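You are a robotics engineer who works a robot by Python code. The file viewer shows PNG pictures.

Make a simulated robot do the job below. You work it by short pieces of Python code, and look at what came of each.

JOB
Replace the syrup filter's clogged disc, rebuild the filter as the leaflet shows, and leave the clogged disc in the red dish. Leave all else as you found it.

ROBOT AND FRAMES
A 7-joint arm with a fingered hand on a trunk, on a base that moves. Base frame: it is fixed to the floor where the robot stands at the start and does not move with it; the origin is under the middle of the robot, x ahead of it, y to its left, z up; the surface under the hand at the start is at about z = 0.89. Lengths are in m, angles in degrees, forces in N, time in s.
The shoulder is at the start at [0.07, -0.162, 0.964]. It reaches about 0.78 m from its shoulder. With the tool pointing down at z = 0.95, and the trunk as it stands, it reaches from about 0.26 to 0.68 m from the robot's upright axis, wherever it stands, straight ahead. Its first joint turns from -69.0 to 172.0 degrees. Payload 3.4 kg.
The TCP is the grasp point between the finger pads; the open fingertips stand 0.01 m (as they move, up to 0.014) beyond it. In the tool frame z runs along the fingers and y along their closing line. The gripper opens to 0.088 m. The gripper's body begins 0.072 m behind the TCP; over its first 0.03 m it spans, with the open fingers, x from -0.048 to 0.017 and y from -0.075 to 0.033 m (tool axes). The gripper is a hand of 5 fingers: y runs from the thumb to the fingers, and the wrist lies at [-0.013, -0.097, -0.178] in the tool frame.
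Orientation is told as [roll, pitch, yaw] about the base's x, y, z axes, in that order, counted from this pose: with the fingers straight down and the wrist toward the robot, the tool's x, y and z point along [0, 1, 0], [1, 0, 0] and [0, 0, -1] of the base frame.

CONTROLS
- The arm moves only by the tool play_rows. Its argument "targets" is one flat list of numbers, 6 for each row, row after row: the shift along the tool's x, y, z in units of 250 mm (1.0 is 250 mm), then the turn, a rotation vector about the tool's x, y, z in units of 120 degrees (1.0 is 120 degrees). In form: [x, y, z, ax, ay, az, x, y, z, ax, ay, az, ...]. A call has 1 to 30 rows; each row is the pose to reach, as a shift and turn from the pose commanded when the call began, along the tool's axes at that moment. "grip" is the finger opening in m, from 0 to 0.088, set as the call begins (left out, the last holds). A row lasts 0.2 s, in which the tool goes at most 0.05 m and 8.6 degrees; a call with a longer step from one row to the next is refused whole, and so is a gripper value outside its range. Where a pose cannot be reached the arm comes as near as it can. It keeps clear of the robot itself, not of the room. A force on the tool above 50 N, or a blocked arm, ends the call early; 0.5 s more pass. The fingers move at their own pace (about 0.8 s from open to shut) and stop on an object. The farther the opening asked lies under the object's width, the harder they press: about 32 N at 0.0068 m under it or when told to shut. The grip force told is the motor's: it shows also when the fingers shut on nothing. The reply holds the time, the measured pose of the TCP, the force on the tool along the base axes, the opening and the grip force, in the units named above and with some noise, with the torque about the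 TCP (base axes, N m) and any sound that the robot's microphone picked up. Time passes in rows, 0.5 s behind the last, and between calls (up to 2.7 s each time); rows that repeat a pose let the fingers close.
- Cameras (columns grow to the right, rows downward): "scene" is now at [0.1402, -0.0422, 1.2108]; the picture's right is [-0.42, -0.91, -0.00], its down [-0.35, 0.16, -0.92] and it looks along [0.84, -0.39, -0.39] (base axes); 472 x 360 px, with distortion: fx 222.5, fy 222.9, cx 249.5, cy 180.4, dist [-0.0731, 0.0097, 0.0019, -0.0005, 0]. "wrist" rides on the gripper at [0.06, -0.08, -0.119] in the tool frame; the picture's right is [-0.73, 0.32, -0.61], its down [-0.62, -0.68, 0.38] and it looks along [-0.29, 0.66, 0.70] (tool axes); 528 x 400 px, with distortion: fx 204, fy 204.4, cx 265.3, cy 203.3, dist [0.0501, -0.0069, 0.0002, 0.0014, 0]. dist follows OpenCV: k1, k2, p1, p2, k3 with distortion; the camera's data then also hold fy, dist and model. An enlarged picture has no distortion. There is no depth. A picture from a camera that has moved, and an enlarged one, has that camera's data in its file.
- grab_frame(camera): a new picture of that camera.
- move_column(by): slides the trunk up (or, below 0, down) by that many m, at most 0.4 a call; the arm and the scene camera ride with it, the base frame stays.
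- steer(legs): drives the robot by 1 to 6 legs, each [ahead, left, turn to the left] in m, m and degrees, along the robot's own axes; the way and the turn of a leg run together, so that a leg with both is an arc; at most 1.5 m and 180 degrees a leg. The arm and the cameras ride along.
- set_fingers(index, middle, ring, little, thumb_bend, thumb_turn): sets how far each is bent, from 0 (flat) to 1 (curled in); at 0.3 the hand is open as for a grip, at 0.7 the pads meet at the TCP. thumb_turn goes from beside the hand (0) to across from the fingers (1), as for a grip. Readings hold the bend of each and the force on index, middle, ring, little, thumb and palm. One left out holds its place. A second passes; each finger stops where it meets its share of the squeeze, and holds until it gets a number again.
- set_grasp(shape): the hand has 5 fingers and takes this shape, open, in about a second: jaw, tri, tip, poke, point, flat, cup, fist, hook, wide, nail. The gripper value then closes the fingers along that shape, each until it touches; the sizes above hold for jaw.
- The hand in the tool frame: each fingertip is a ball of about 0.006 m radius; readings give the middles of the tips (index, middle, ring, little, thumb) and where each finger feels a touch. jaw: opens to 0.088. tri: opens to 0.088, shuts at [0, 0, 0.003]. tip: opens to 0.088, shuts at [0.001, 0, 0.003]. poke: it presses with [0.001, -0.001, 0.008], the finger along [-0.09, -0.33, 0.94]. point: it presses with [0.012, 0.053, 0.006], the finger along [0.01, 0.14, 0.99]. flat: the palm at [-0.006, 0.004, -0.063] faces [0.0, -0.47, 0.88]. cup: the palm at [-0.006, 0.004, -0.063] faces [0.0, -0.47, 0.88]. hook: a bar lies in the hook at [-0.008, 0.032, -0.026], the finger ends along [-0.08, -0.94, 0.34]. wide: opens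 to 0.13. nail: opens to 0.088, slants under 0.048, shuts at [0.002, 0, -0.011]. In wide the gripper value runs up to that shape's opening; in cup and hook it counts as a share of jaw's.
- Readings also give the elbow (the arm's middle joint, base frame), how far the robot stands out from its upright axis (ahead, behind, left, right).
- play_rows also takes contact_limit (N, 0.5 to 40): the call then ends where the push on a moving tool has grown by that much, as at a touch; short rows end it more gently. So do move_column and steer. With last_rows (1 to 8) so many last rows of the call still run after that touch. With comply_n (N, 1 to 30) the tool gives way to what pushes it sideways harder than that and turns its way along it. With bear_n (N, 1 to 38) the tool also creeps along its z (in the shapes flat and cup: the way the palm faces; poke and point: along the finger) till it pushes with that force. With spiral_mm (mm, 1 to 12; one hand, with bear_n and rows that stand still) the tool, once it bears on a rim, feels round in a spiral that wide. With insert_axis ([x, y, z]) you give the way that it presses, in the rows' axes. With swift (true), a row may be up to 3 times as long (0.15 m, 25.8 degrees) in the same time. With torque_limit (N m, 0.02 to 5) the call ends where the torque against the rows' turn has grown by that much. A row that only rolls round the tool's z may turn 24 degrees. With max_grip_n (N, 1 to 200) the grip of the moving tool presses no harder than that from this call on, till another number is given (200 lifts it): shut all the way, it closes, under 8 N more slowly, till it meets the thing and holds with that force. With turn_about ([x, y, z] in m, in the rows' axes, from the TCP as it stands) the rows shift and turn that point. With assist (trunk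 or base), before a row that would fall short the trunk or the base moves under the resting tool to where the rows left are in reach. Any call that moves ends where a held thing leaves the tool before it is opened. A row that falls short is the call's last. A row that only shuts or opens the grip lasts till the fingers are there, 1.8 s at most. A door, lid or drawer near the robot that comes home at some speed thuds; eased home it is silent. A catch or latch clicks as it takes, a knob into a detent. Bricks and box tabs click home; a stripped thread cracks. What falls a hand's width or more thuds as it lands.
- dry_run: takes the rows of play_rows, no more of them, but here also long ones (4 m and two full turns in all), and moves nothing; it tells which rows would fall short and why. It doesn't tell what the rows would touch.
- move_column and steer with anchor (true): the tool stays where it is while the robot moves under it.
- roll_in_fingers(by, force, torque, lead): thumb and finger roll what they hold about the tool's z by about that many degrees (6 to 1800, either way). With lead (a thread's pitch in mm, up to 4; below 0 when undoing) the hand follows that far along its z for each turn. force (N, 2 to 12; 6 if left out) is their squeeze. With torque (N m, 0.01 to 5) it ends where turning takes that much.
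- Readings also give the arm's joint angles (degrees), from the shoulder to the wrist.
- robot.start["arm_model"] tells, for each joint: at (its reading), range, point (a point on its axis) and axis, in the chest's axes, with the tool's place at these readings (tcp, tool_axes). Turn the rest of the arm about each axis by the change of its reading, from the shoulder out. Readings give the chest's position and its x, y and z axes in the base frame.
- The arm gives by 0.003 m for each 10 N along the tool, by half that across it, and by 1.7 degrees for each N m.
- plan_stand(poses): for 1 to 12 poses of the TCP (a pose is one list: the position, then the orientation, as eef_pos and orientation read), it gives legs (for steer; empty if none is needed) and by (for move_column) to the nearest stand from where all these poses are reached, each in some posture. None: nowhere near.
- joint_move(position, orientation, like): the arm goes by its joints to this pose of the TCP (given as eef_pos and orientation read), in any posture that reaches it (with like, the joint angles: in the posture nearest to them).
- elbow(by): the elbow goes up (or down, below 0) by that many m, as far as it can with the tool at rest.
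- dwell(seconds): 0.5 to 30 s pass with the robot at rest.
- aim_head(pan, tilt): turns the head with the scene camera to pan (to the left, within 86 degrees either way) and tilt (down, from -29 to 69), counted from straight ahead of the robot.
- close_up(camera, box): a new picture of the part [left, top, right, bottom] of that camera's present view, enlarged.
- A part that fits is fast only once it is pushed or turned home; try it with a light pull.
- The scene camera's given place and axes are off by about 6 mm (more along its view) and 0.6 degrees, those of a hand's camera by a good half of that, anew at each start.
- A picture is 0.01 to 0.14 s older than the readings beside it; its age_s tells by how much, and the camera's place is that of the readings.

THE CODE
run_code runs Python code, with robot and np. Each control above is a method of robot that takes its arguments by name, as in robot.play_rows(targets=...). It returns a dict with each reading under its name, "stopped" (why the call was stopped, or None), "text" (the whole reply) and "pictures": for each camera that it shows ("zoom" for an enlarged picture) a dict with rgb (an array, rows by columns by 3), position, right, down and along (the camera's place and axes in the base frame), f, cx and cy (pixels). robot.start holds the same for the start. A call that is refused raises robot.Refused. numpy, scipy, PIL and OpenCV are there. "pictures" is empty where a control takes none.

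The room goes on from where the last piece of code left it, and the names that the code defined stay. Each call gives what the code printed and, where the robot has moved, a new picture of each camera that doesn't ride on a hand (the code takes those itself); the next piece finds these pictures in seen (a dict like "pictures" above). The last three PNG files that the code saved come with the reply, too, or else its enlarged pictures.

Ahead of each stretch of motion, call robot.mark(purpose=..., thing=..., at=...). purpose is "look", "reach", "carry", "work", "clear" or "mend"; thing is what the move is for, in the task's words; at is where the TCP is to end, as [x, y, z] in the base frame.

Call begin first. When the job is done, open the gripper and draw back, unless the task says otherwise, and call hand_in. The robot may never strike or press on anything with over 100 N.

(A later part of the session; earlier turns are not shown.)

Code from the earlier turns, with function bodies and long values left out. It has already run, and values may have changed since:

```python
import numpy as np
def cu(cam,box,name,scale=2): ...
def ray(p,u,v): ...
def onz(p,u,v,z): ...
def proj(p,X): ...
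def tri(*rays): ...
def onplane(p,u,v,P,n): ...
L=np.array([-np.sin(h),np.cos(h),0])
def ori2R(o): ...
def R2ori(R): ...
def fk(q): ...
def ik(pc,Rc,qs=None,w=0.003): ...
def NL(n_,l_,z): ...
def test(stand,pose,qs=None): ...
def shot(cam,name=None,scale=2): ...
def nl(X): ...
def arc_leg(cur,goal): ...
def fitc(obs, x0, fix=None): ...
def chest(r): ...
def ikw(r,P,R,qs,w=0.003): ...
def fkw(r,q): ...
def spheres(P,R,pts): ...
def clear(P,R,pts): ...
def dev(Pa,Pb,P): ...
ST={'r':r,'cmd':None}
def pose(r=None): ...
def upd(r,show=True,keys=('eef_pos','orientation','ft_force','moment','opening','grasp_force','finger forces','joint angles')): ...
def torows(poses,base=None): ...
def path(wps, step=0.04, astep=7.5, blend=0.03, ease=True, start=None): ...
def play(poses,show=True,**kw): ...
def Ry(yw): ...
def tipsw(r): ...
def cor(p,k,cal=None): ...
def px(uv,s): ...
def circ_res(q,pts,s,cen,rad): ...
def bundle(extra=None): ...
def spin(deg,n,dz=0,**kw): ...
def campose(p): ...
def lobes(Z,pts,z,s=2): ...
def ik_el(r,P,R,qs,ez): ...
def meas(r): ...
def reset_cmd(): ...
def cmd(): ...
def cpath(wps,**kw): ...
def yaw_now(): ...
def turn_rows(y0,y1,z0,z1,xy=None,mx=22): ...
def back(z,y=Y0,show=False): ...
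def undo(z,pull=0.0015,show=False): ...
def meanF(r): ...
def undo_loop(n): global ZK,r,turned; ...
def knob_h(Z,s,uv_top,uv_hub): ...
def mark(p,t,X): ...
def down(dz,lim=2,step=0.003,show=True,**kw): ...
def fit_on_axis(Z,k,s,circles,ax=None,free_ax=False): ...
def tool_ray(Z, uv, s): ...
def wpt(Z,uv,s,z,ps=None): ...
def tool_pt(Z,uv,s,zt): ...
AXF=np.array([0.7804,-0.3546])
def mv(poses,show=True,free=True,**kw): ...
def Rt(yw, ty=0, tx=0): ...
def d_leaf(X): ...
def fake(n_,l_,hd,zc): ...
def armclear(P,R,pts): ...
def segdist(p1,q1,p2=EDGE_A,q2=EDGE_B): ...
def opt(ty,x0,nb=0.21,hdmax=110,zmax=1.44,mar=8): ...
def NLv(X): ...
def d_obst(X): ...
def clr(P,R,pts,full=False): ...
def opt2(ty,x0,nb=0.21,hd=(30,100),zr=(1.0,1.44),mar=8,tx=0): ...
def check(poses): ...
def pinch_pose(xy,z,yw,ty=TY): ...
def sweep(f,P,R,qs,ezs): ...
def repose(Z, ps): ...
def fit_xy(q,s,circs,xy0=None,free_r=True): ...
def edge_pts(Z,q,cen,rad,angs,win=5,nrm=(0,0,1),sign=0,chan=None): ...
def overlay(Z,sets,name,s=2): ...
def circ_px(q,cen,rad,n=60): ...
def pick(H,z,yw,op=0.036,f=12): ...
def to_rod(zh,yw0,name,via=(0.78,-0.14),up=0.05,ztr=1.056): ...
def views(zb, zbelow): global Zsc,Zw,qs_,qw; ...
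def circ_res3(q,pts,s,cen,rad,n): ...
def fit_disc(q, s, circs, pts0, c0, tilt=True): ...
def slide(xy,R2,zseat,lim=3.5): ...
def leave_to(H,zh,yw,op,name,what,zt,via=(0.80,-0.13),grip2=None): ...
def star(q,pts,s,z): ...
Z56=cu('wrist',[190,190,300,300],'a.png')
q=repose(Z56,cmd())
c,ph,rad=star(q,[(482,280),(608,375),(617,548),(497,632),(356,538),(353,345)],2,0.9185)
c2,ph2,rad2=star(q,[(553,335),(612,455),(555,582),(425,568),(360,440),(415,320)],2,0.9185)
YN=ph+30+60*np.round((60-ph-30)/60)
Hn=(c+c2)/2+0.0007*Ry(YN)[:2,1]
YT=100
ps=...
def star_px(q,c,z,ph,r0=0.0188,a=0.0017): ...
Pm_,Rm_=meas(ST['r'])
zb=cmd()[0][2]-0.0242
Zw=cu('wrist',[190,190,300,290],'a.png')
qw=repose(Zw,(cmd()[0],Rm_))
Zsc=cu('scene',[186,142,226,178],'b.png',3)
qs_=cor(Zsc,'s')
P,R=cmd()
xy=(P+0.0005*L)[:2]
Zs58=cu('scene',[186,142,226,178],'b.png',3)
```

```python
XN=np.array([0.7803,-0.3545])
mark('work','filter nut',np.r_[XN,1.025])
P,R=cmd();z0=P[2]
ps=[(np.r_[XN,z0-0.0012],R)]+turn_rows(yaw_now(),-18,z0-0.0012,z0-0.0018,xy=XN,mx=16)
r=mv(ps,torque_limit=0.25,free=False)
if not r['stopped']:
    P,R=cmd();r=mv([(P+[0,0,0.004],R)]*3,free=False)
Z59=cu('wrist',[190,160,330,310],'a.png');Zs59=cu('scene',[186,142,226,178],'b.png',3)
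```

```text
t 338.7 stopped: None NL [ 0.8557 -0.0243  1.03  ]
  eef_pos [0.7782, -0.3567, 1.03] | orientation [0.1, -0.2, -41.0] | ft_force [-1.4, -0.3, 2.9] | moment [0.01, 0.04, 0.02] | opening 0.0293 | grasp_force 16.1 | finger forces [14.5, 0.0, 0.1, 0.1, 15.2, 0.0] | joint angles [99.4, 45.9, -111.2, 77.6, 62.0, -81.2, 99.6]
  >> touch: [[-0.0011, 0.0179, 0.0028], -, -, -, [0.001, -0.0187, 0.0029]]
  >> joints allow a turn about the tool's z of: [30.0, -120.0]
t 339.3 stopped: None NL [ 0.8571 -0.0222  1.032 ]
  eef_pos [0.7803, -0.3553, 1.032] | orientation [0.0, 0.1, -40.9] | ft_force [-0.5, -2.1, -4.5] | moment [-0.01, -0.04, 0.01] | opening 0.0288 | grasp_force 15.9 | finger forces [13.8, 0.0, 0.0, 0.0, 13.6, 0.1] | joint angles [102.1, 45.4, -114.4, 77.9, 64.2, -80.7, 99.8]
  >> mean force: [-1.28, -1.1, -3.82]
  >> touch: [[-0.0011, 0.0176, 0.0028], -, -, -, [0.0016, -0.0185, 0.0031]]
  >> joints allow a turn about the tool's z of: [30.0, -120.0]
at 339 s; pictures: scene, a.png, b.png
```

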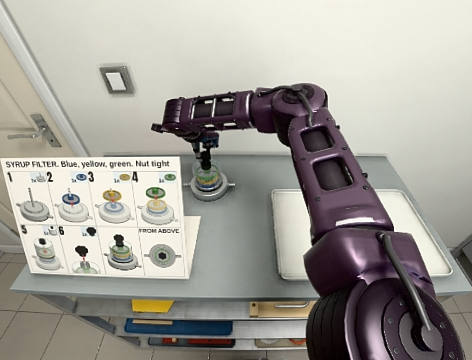

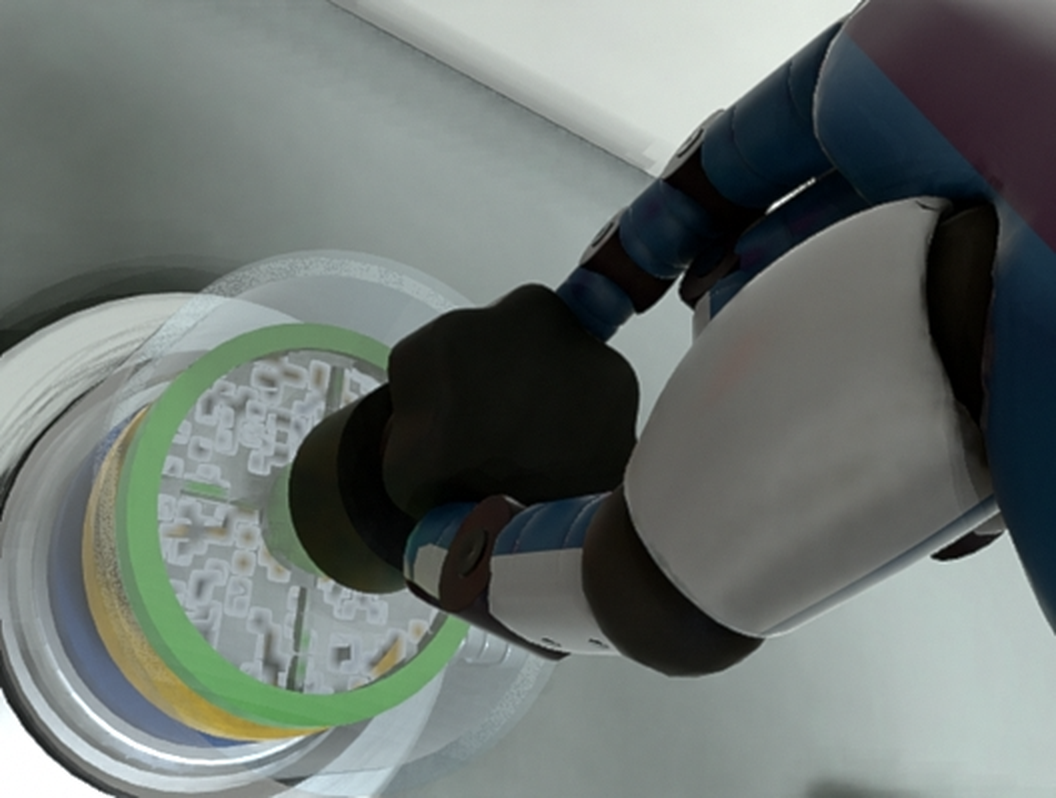

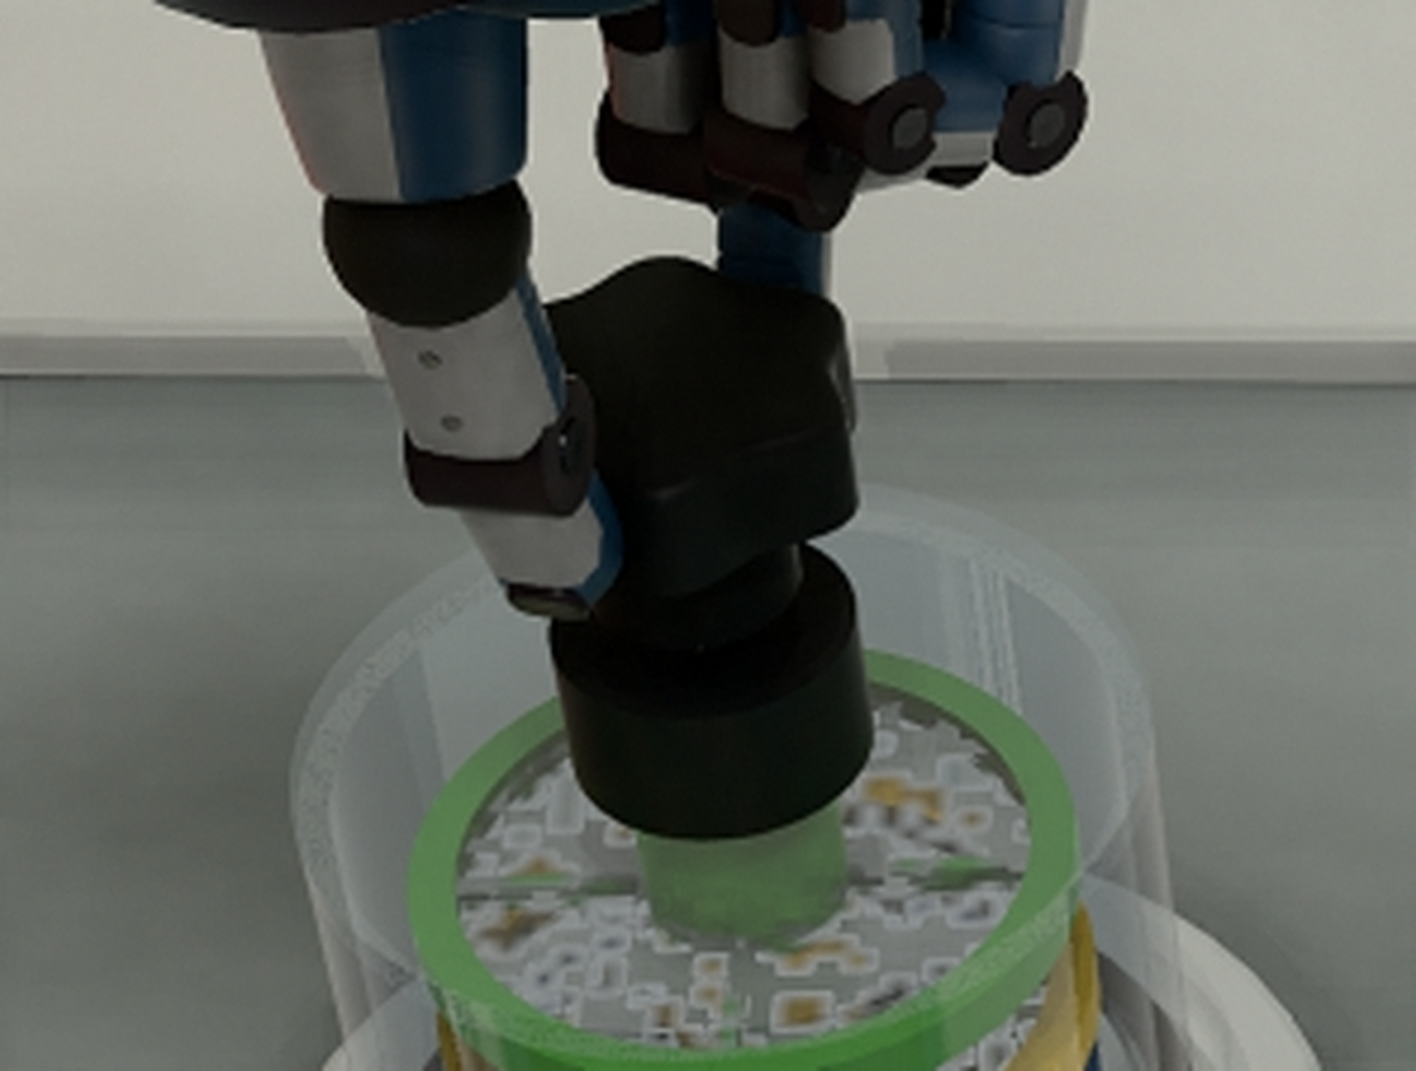

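```python
AXF_OLD=AXF.copy();AXF=np.array([0.7801,-0.3548])
print(knob_h(Zs58,3,(670,275),(712,858)),knob_h(Zs59,3,(668,257),(708,838)))
ZK=1.0306;turned_in=118
def tighten(z,mx=22,tl=0.2,f=16,y1=-18,show=False):
    P,R=cmd()
    ps=[(P,R)]+turn_rows(yaw_now(),y1,P[2],z-0.0005,mx=mx)
    return mv(ps,grip=0.0,max_grip_n=f,torque_limit=tl,free=False,show=show)
def tight_loop(n,mx=22):
    global ZK,turned_in,r
    for i in range(n):
        ZK-=0.00042
        r=back(ZK,102)
        if r['stopped'] or np.linalg.norm(r['ft_force'])>4: print('back',r['text']);return False
        r=tighten(ZK,mx);turned_in+=102-yaw_now()
        print(round(turned_in),r['time'],r['eef_pos'],r['ft_force'],r['moment'],r['opening'],r['stopped'],[l for l in r['text'].split('\n') if 'sound' in l or 'heard' in l])
        if r['stopped']: return False
    return True
tight_loop(5)
Z60=cu('wrist',[190,160,330,310],'a.png');Zs60=cu('scene',[186,142,226,178],'b.png',3)
```

```text
0.0488 0.0483
238 346.9 [0.7815, -0.3549, 1.0295] [-0.5, 1.2, 1.2] [0.0, 0.02, 0.01] 0.0286 None []
358 352.9 [0.7799, -0.3564, 1.0287] [-2.1, -1.0, 0.1] [0.01, 0.05, 0.02] 0.0294 None []
478 358.8 [0.7786, -0.3563, 1.0293] [-0.9, 1.3, -0.6] [0.04, 0.0, 0.04] 0.0284 None []
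598 364.8 [0.779, -0.3555, 1.0289] [-4.3, -0.3, -1.3] [0.0, 0.0, 0.08] 0.03 None []
718 371.1 [0.7796, -0.3549, 1.0286] [-2.0, 2.2, 0.2] [0.0, 0.02, 0.06] 0.03 None []
at 371 s; pictures: scene, a.png, b.png
```

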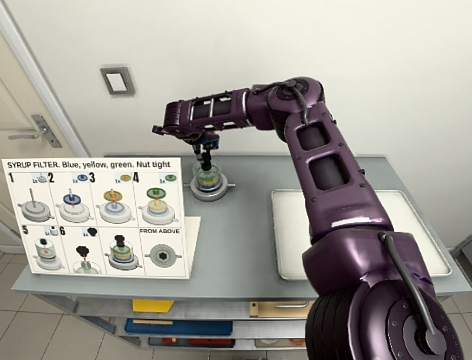

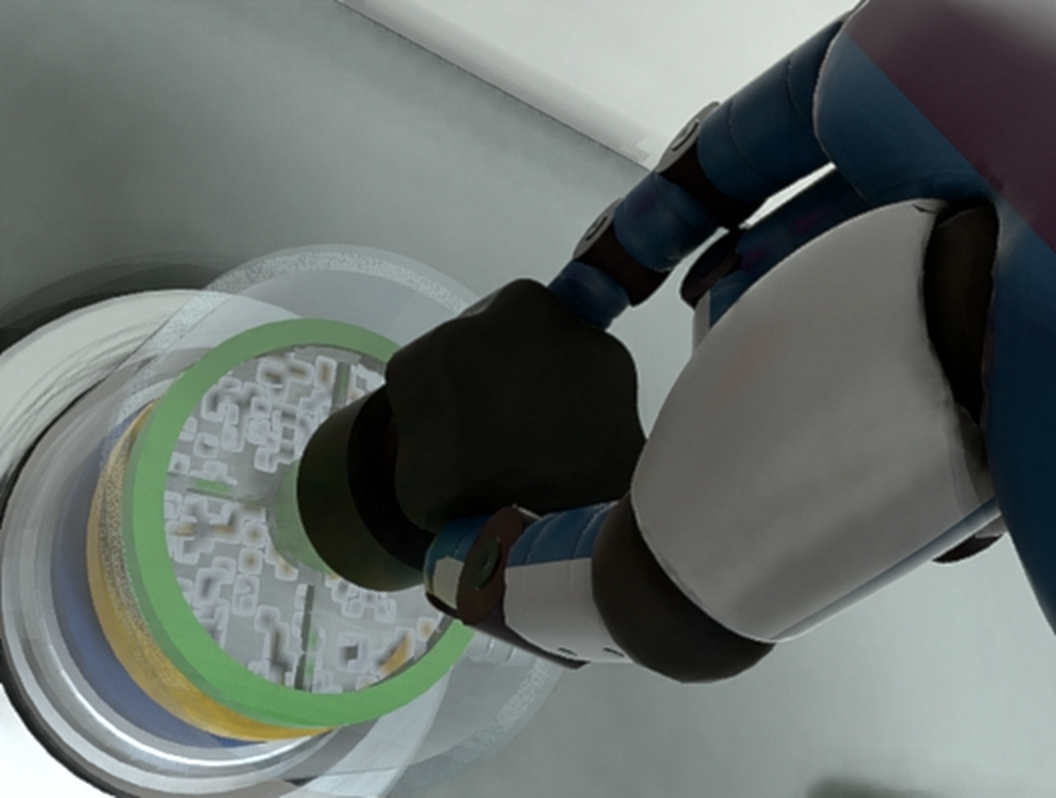

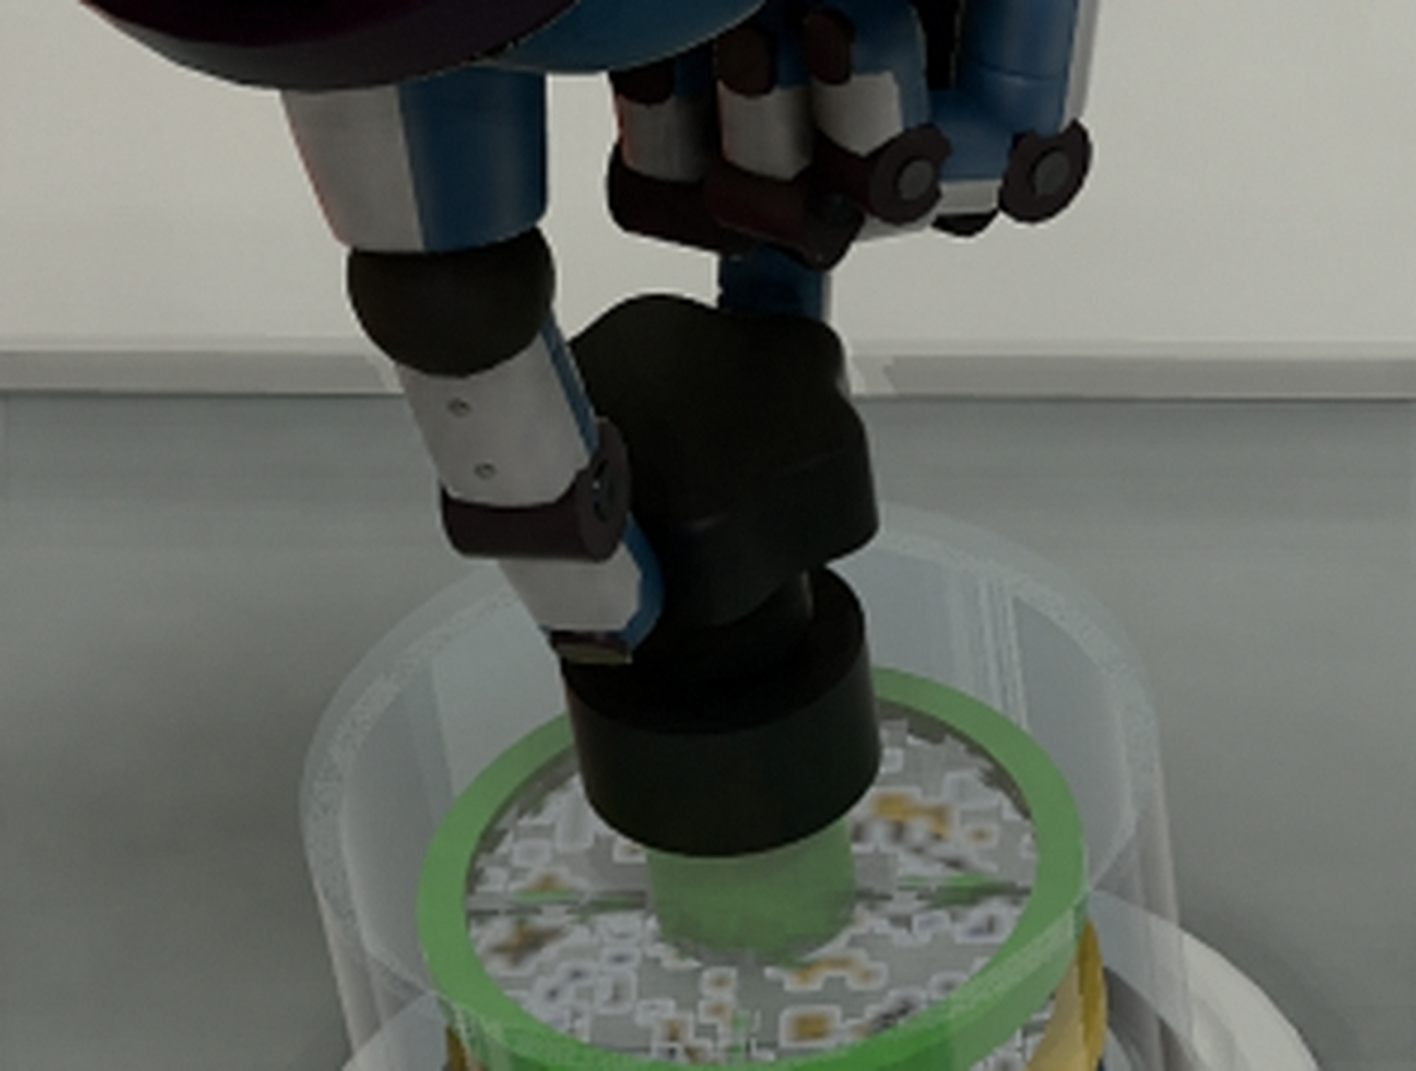

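```python
print(knob_h(Zs60,3,(658,295),(716,857)),clr(*fkw(r,np.array(r['joint angles'])),True))
tight_loop(5)
Z61=cu('wrist',[190,160,330,310],'a.png');Zs61=cu('scene',[186,142,226,178],'b.png',3)
```

```text
0.0466 {'up': np.float64(0.2), 'fore': np.float64(0.036), 'hand': np.float64(0.057), 'filt': np.float64(0.029), 'wall': np.float64(0.122), 'table': np.float64(0.262)}
838 377.3 [0.7787, -0.3559, 1.0275] [-3.4, 0.2, 2.1] [0.01, 0.05, 0.03] 0.0309 None []
958 384.0 [0.7805, -0.3542, 1.0277] [-1.5, 2.6, 1.5] [0.01, 0.03, 0.07] 0.0299 None []
1078 390.2 [0.78, -0.3566, 1.0264] [-2.6, 1.4, -0.6] [0.02, -0.01, 0.05] 0.0282 None []
1198 396.3 [0.7805, -0.3555, 1.0266] [-1.1, 2.2, 2.0] [0.04, 0.02, 0.01] 0.0293 None []
1318 402.2 [0.7796, -0.3554, 1.025] [-4.4, 1.4, -0.1] [0.08, 0.05, 0.03] 0.0295 None []
at 402 s; pictures: scene, a.png, b.png
```

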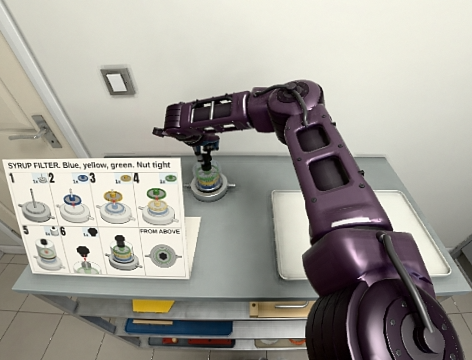

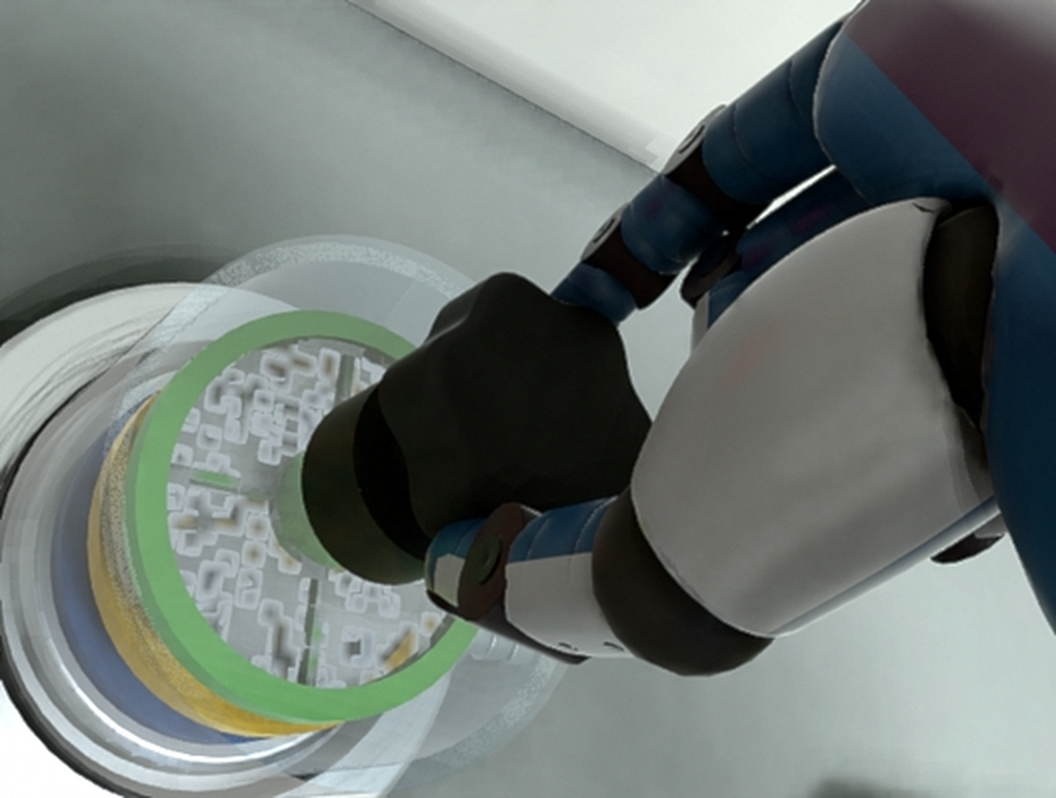

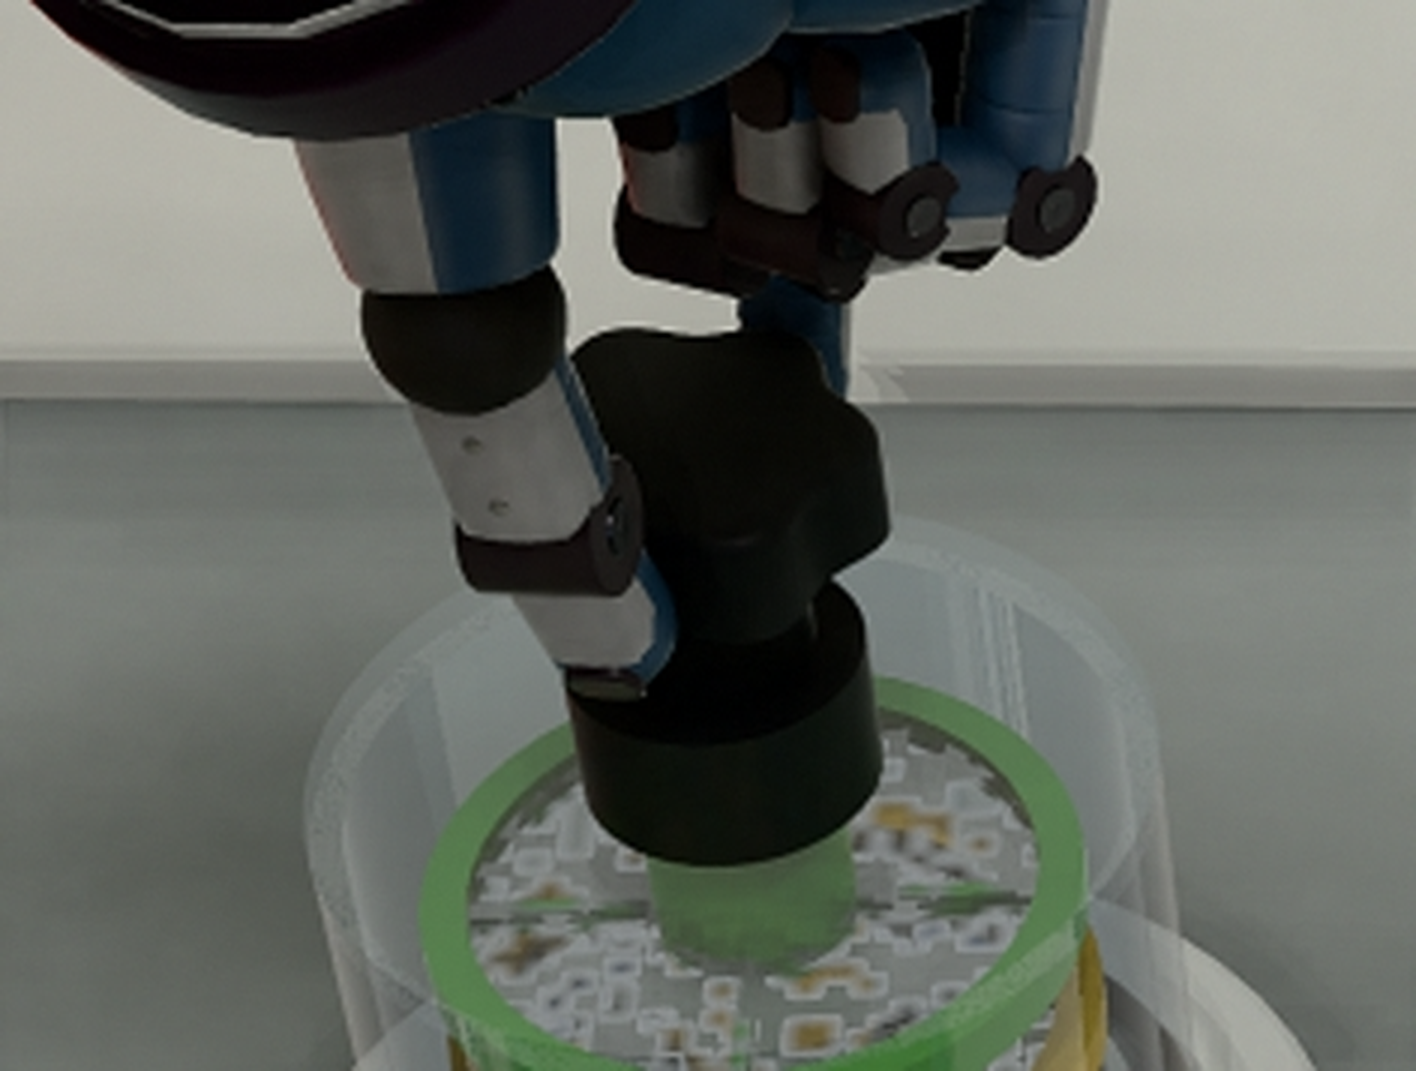

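```python
lobes(Z61,[(505,273),(610,325)],1.028)
ZK-=0.00042
r=back(ZK,102)
r=tighten(ZK,mx=11,tl=0.15,f=18,show=True);turned_in+=102-yaw_now();print(turned_in,yaw_now())
Z62=cu('wrist',[190,160,330,310],'a.png');Zs62=cu('scene',[186,142,226,178],'b.png',3)
```

```text
0.0191 23.0; 0.0209 -36.0; 
t 409.9 stopped: None NL [ 0.8552 -0.0216  1.0258]
  eef_pos [0.7788, -0.3541, 1.0258] | orientation [-0.2, -0.3, -41.2] | ft_force [-1.2, 1.0, 2.1] | moment [0.06, 0.03, 0.03] | opening 0.0288 | grasp_force 17.8 | finger forces [16.4, 0.0, 0.0, 0.1, 18.6, 0.0] | joint angles [104.1, 43.6, -121.3, 77.1, 66.9, -76.6, 102.1]
  >> touch: [[-0.0006, 0.0173, 0.0033], -, -, -, [-0.0006, -0.0193, 0.0032]]
  >> joints allow a turn about the tool's z of: [30.0, -120.0]
1438.0 -18.0
at 410 s; pictures: scene, a.png, b.png
```

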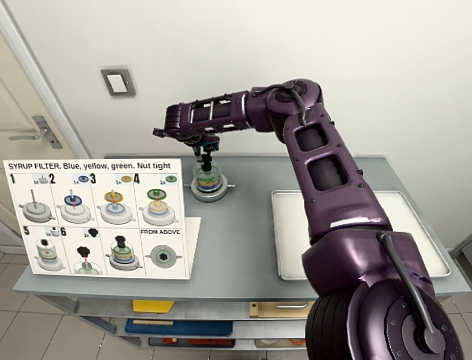

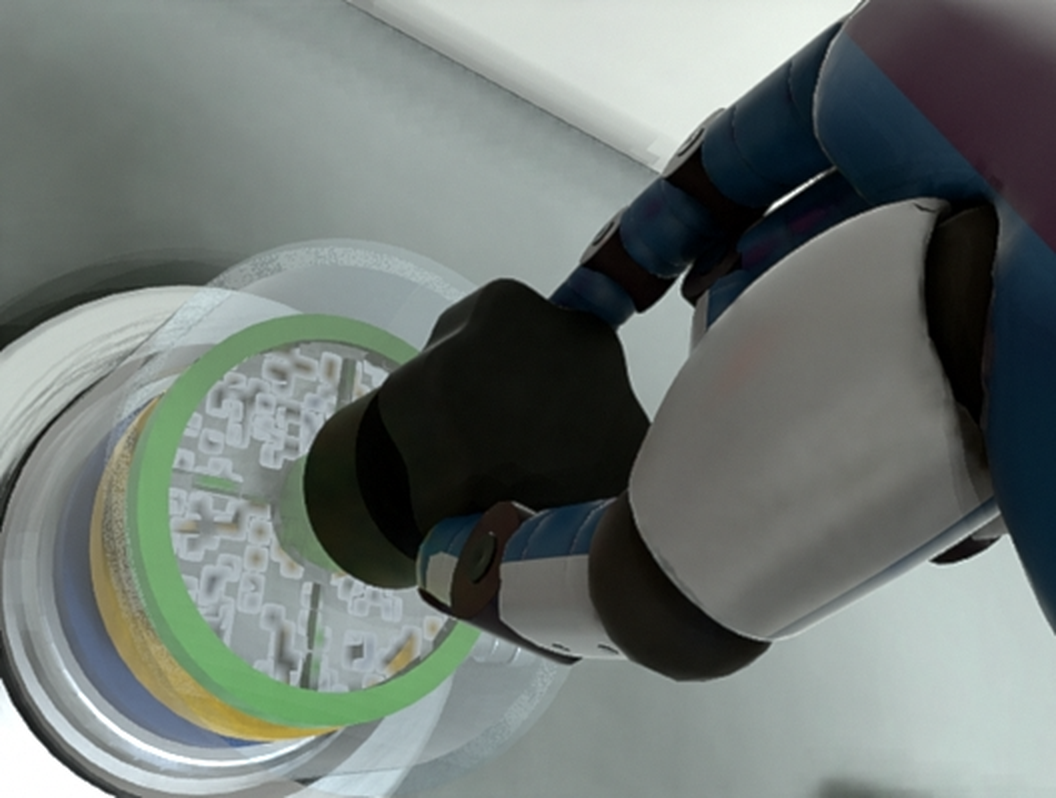

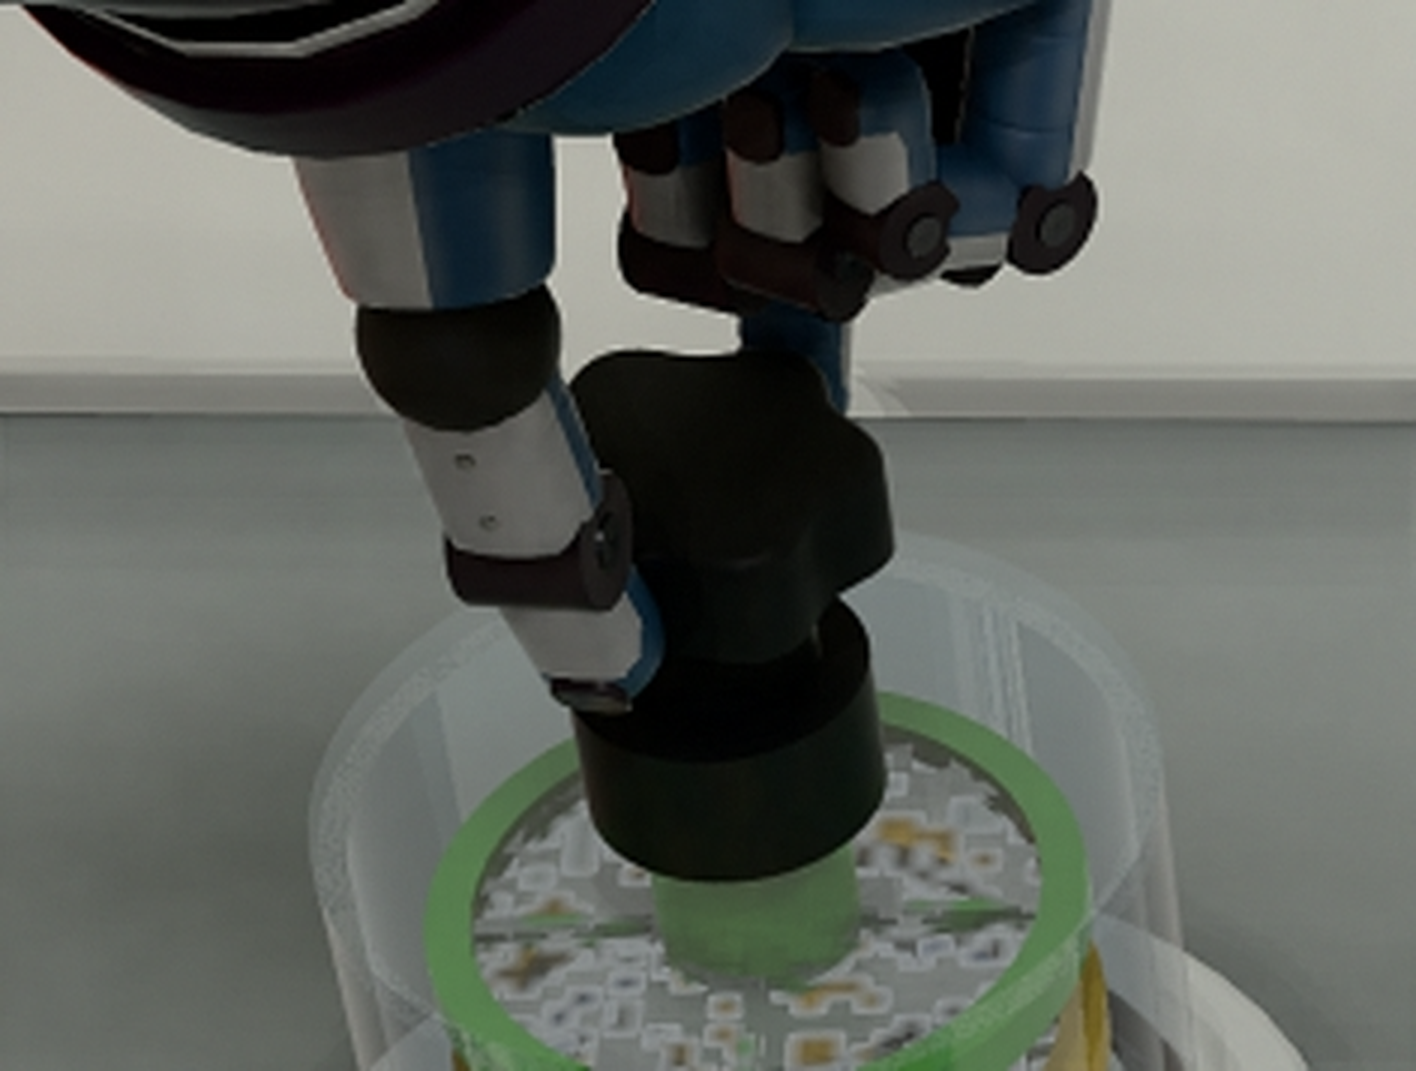

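```python
import inspect
print(r['text'])
print(ZK, turned_in, yaw_now())
```

```text
time: 409.9
eef_pos: [0.7788, -0.3541, 1.0258]
orientation: [-0.2, -0.3, -41.2]
ft_force: [-1.2, 1.0, 2.1]
moment: [0.06, 0.03, 0.03]
opening: 0.0288
grasp_force: 17.8
shape: tip
bend: [0.56, 1.0, 1.0, 1.0, 0.55, 1.0]
finger forces: [16.4, 0.0, 0.0, 0.1, 18.6, 0.0]
fingertips: [[-0.001, 0.0217, 0.0033], [-0.008, -0.0021, -0.0475], [-0.0211, -0.005, -0.0536], [-0.0308, -0.005, -0.059], [-0.0002, -0.0227, 0.0025]]
touch: [[-0.0006, 0.0173, 0.0033], -, -, -, [-0.0006, -0.0193, 0.0032]]
joint angles: [104.1, 43.6, -121.3, 77.1, 66.9, -76.6, 102.1]
elbow: [0.5155, -0.4733, 1.2806]
joints allow a turn about the tool's z of: [30.0, -120.0]
trunk travel left (down, up): [-0.718, 0.222]
robot x, y, heading: [0.0981, -0.2561, 21.8]
stands out: [0.628, 0.261, 0.261, 0.432]
chest position: [0.0992, -0.2576, 1.2329]
chest axes: [[0.928, 0.3727, -0.0006], [-0.3727, 0.928, 0.0013], [0.001, -0.001, 1.0]]
head pan, tilt: [-44.9, 44.1]
1.025979999999999 1438.0 -18.0
at 410 s; pictures: none, as the robot has not moved
```

```python
mark('work','nut',np.r_[AXF,ZK])
ZK-=0.0003
r=back(ZK,102)
print(r['eef_pos'],r['ft_force'],r['stopped'])
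if not r['stopped'] and np.linalg.norm(r['ft_force'])<4:
    r=tighten(ZK,mx=11,tl=0.2,f=22,show=True);turned_in+=102-yaw_now();print(turned_in,yaw_now())
    Zs=cu('scene',[186,142,226,178],'b.png',3)
```

```text
[0.7792, -0.3541, 1.0256] [-0.2, -0.2, 0.8] None
t 416.1 stopped: stopped in row 11: the torque grew by the amount asked; the commanded pose is now the measured one NL [ 0.8578 -0.0257  1.0257]
  eef_pos [0.7796, -0.3588, 1.0257] | orientation [-0.2, 0.0, -12.4] | ft_force [-1.4, -0.9, 1.0] | moment [0.01, 0.02, 0.12] | opening 0.0273 | grasp_force 21.7 | finger forces [19.4, 0.1, 0.0, 0.0, 21.3, 0.0] | joint angles [105.5, 52.9, -119.8, 84.7, 63.5, -60.7, 77.1]
  >> touch: [[0.0018, 0.0177, 0.003], -, -, -, [0.0001, -0.0195, 0.003]]
  >> joints allow a turn about the tool's z of: [60.0, -100.0]
  >> stopped in row 11: the torque grew by the amount asked; the commanded pose is now the measured one
1529.767566465536 10.232433534463953
at 416 s; pictures: scene, b.png
```

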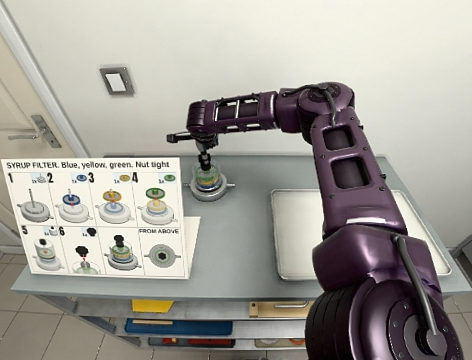

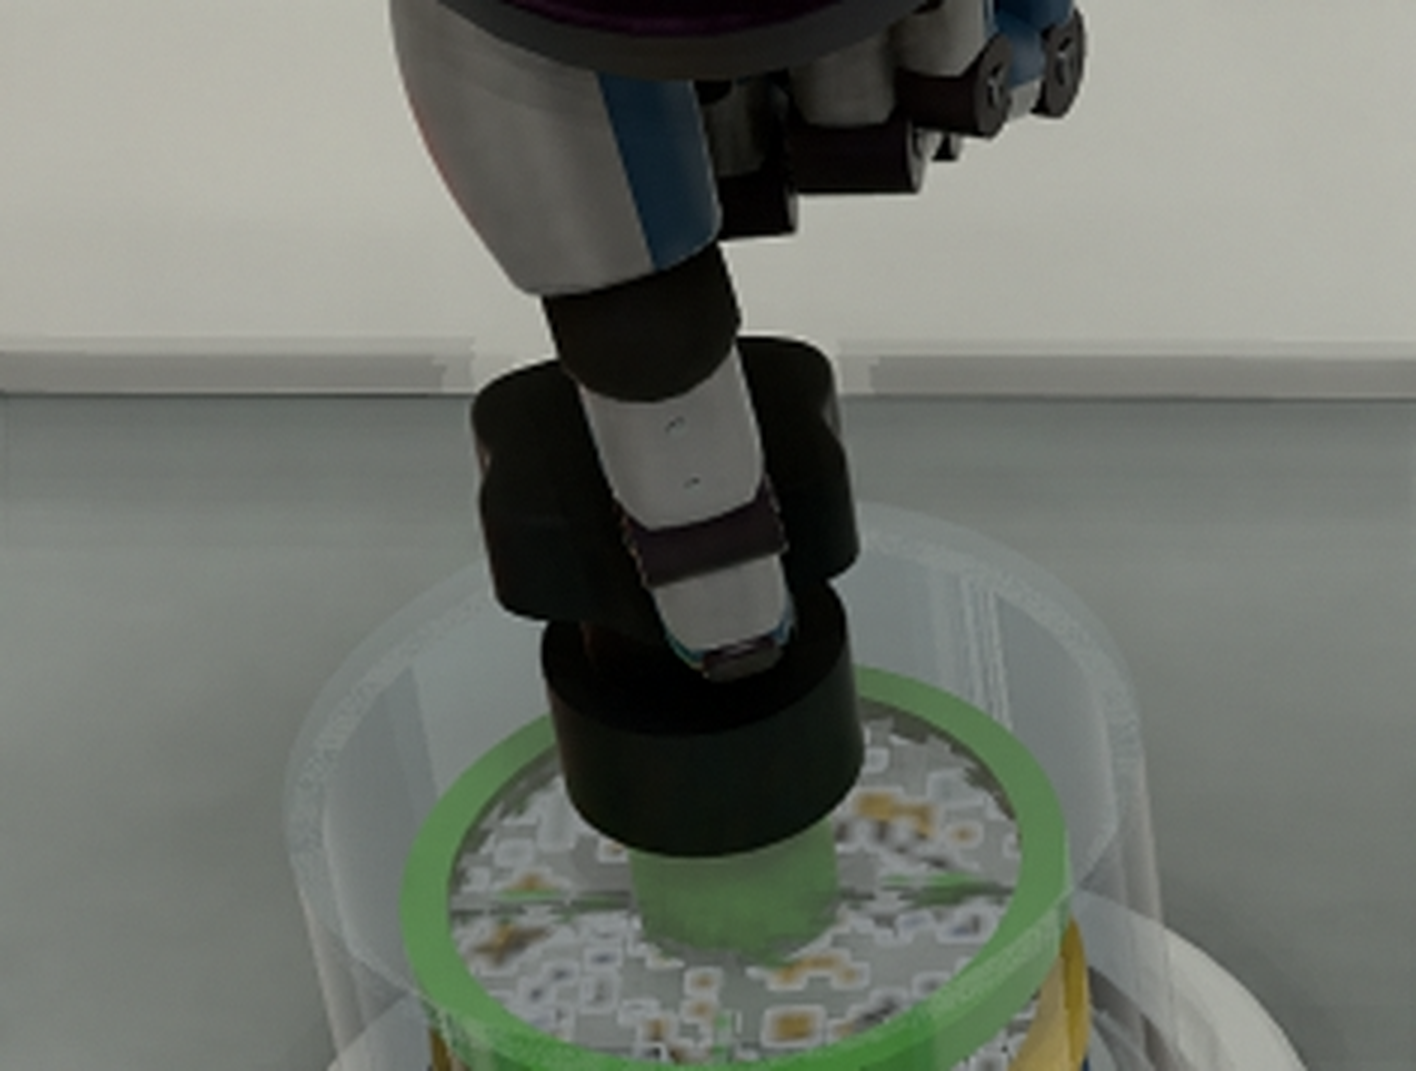

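```python
print(r['text'])
Z1=cu('scene',[178,148,238,208],'b.png',3)
Zw=cu('wrist',[190,160,330,310],'a.png',2)
import os;print([f for f in os.listdir('.') if f.endswith('.png')])
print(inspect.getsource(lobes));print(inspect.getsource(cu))
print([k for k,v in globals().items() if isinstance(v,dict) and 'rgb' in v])
```

```text
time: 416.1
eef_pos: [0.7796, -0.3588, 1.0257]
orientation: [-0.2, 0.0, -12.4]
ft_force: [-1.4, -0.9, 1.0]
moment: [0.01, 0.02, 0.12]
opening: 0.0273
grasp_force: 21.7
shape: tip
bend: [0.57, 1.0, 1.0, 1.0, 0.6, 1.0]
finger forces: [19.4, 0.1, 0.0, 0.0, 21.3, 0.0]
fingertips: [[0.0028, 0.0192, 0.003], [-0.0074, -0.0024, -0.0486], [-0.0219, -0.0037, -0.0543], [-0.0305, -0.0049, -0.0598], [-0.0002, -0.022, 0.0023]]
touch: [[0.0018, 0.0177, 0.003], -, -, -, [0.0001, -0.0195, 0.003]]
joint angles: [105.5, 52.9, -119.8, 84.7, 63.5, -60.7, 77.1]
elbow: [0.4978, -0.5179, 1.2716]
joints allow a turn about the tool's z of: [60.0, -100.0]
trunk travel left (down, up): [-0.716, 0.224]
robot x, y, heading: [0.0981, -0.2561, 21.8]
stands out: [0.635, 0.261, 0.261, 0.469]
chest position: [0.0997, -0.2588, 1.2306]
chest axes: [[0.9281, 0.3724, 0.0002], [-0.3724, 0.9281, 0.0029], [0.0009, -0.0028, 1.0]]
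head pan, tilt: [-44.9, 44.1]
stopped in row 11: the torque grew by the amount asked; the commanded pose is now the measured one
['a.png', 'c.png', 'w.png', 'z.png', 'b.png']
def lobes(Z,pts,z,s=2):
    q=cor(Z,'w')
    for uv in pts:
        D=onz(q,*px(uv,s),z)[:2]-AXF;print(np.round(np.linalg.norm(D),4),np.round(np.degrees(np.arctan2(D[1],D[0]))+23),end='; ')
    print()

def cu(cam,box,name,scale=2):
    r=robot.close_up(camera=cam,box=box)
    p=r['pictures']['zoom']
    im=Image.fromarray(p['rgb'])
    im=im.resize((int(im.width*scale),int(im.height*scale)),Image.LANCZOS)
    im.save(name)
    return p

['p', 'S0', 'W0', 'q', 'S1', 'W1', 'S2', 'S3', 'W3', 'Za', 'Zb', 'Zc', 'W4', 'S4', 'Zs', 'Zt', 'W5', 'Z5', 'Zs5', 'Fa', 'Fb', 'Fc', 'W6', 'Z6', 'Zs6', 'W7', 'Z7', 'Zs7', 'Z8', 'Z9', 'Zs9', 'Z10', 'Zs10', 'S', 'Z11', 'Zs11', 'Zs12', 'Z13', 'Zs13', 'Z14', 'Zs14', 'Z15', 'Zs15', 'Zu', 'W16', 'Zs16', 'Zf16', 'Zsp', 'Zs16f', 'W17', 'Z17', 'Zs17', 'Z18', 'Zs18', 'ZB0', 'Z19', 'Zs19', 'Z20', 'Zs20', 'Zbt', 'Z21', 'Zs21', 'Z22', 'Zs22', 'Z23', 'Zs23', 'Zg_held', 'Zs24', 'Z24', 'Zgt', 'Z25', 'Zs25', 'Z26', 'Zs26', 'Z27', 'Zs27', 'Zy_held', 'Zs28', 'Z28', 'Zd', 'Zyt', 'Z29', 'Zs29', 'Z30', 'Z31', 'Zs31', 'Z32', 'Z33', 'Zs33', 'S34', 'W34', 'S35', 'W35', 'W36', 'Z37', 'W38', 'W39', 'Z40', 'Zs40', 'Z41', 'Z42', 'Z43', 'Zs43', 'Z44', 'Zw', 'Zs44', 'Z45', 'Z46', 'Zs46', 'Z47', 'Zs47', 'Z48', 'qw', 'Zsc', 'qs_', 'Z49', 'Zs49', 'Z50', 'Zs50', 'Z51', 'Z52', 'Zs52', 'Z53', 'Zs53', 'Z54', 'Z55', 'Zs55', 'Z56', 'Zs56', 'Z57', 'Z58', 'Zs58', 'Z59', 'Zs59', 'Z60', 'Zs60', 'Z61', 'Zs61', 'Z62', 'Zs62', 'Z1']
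at 416 s; pictures: b.png, a.png
```

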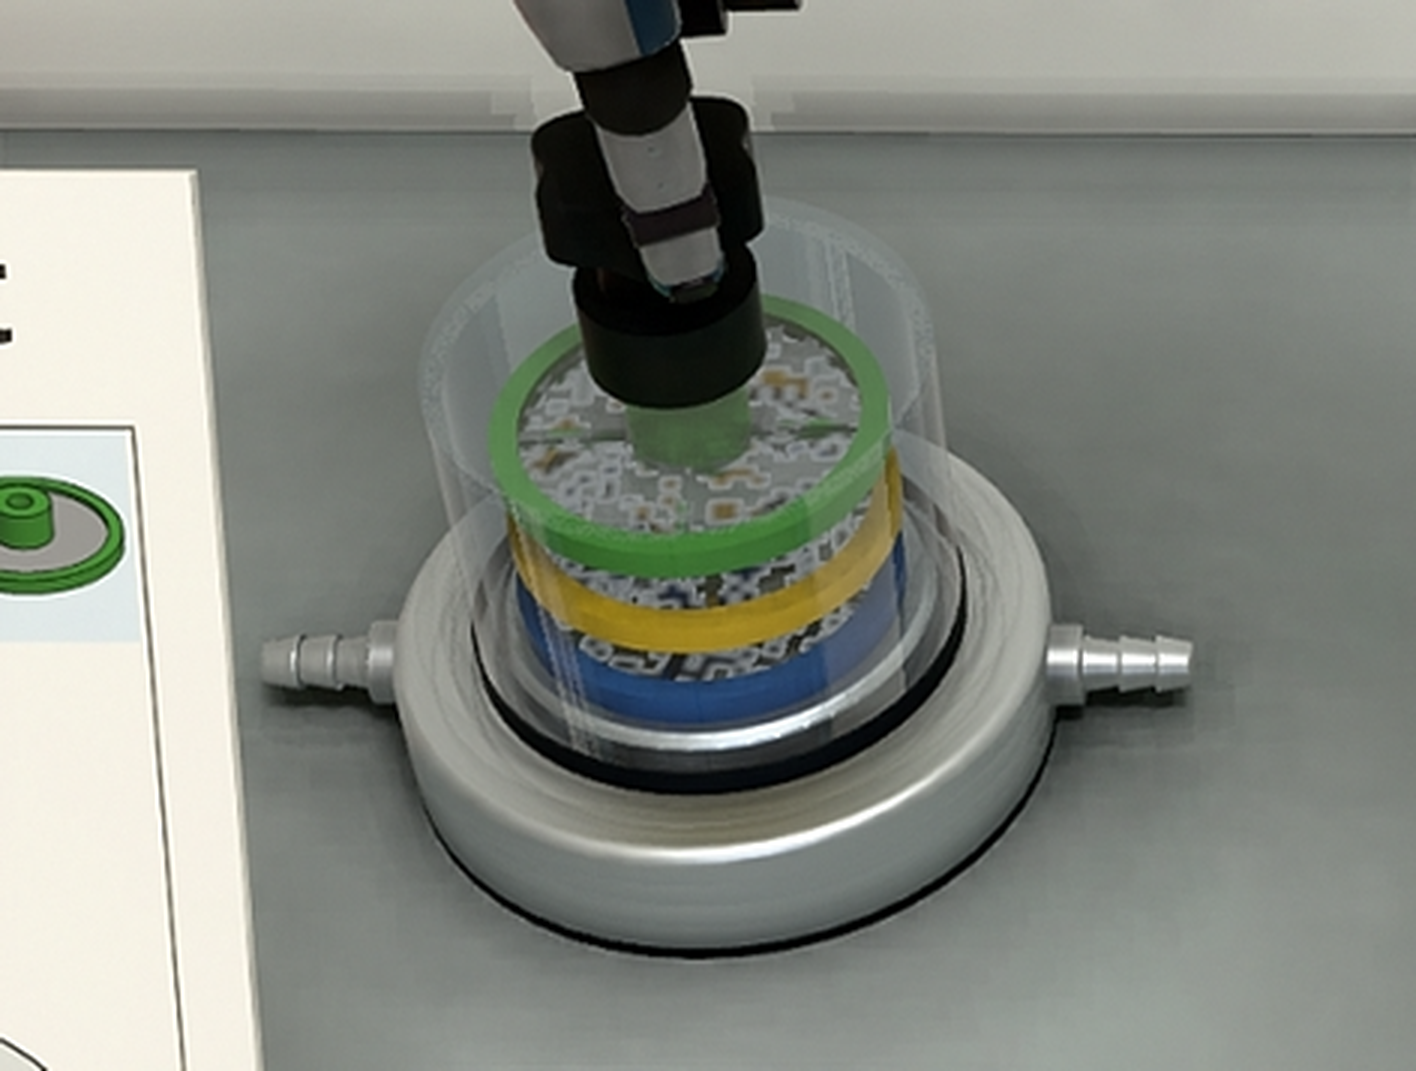

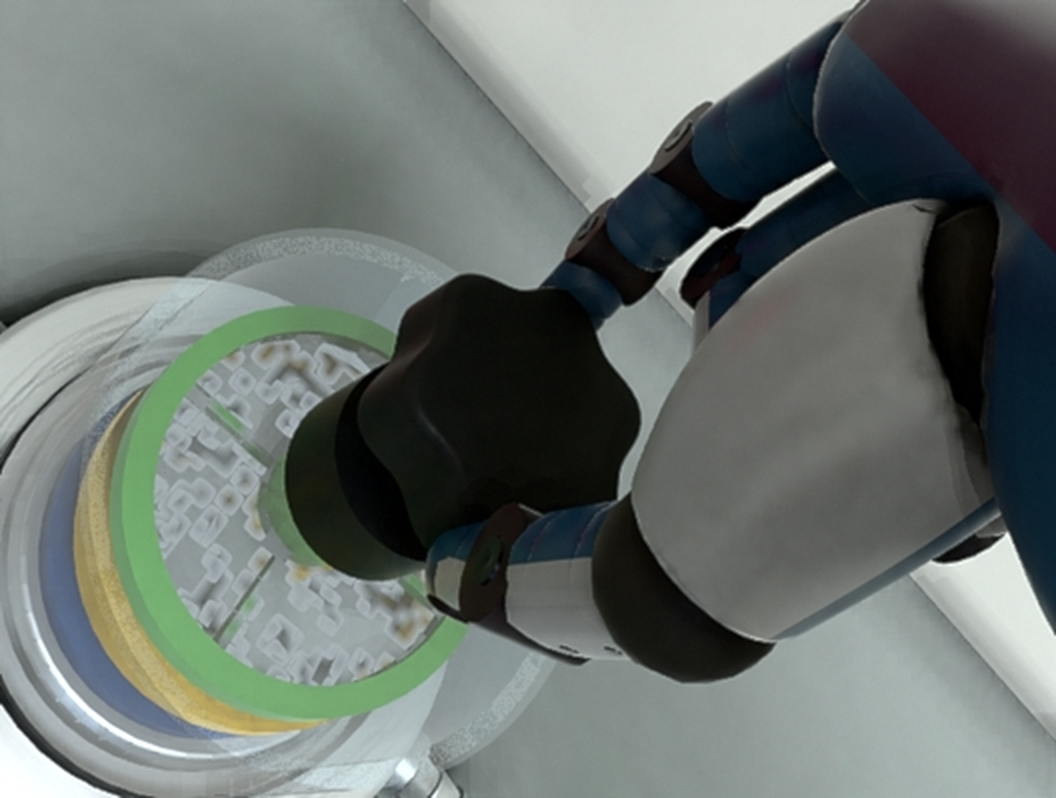

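```python
lobes(Zw,[(472,275),(575,297),(640,420),(465,468),(396,345)],1.028)
Zs=cu('scene',[186,142,226,178],'b.png',3)
Zw2=cu('wrist',[230,195,290,265],'a.png',2)
rr=robot.grab_frame(camera='wrist');print(rr['text'])
```

```text
0.0187 71.0; 0.0184 12.0; 0.0192 -54.0; 0.0166 173.0; 0.0223 120.0; 
taken
at 416 s; pictures: b.png, a.png
```

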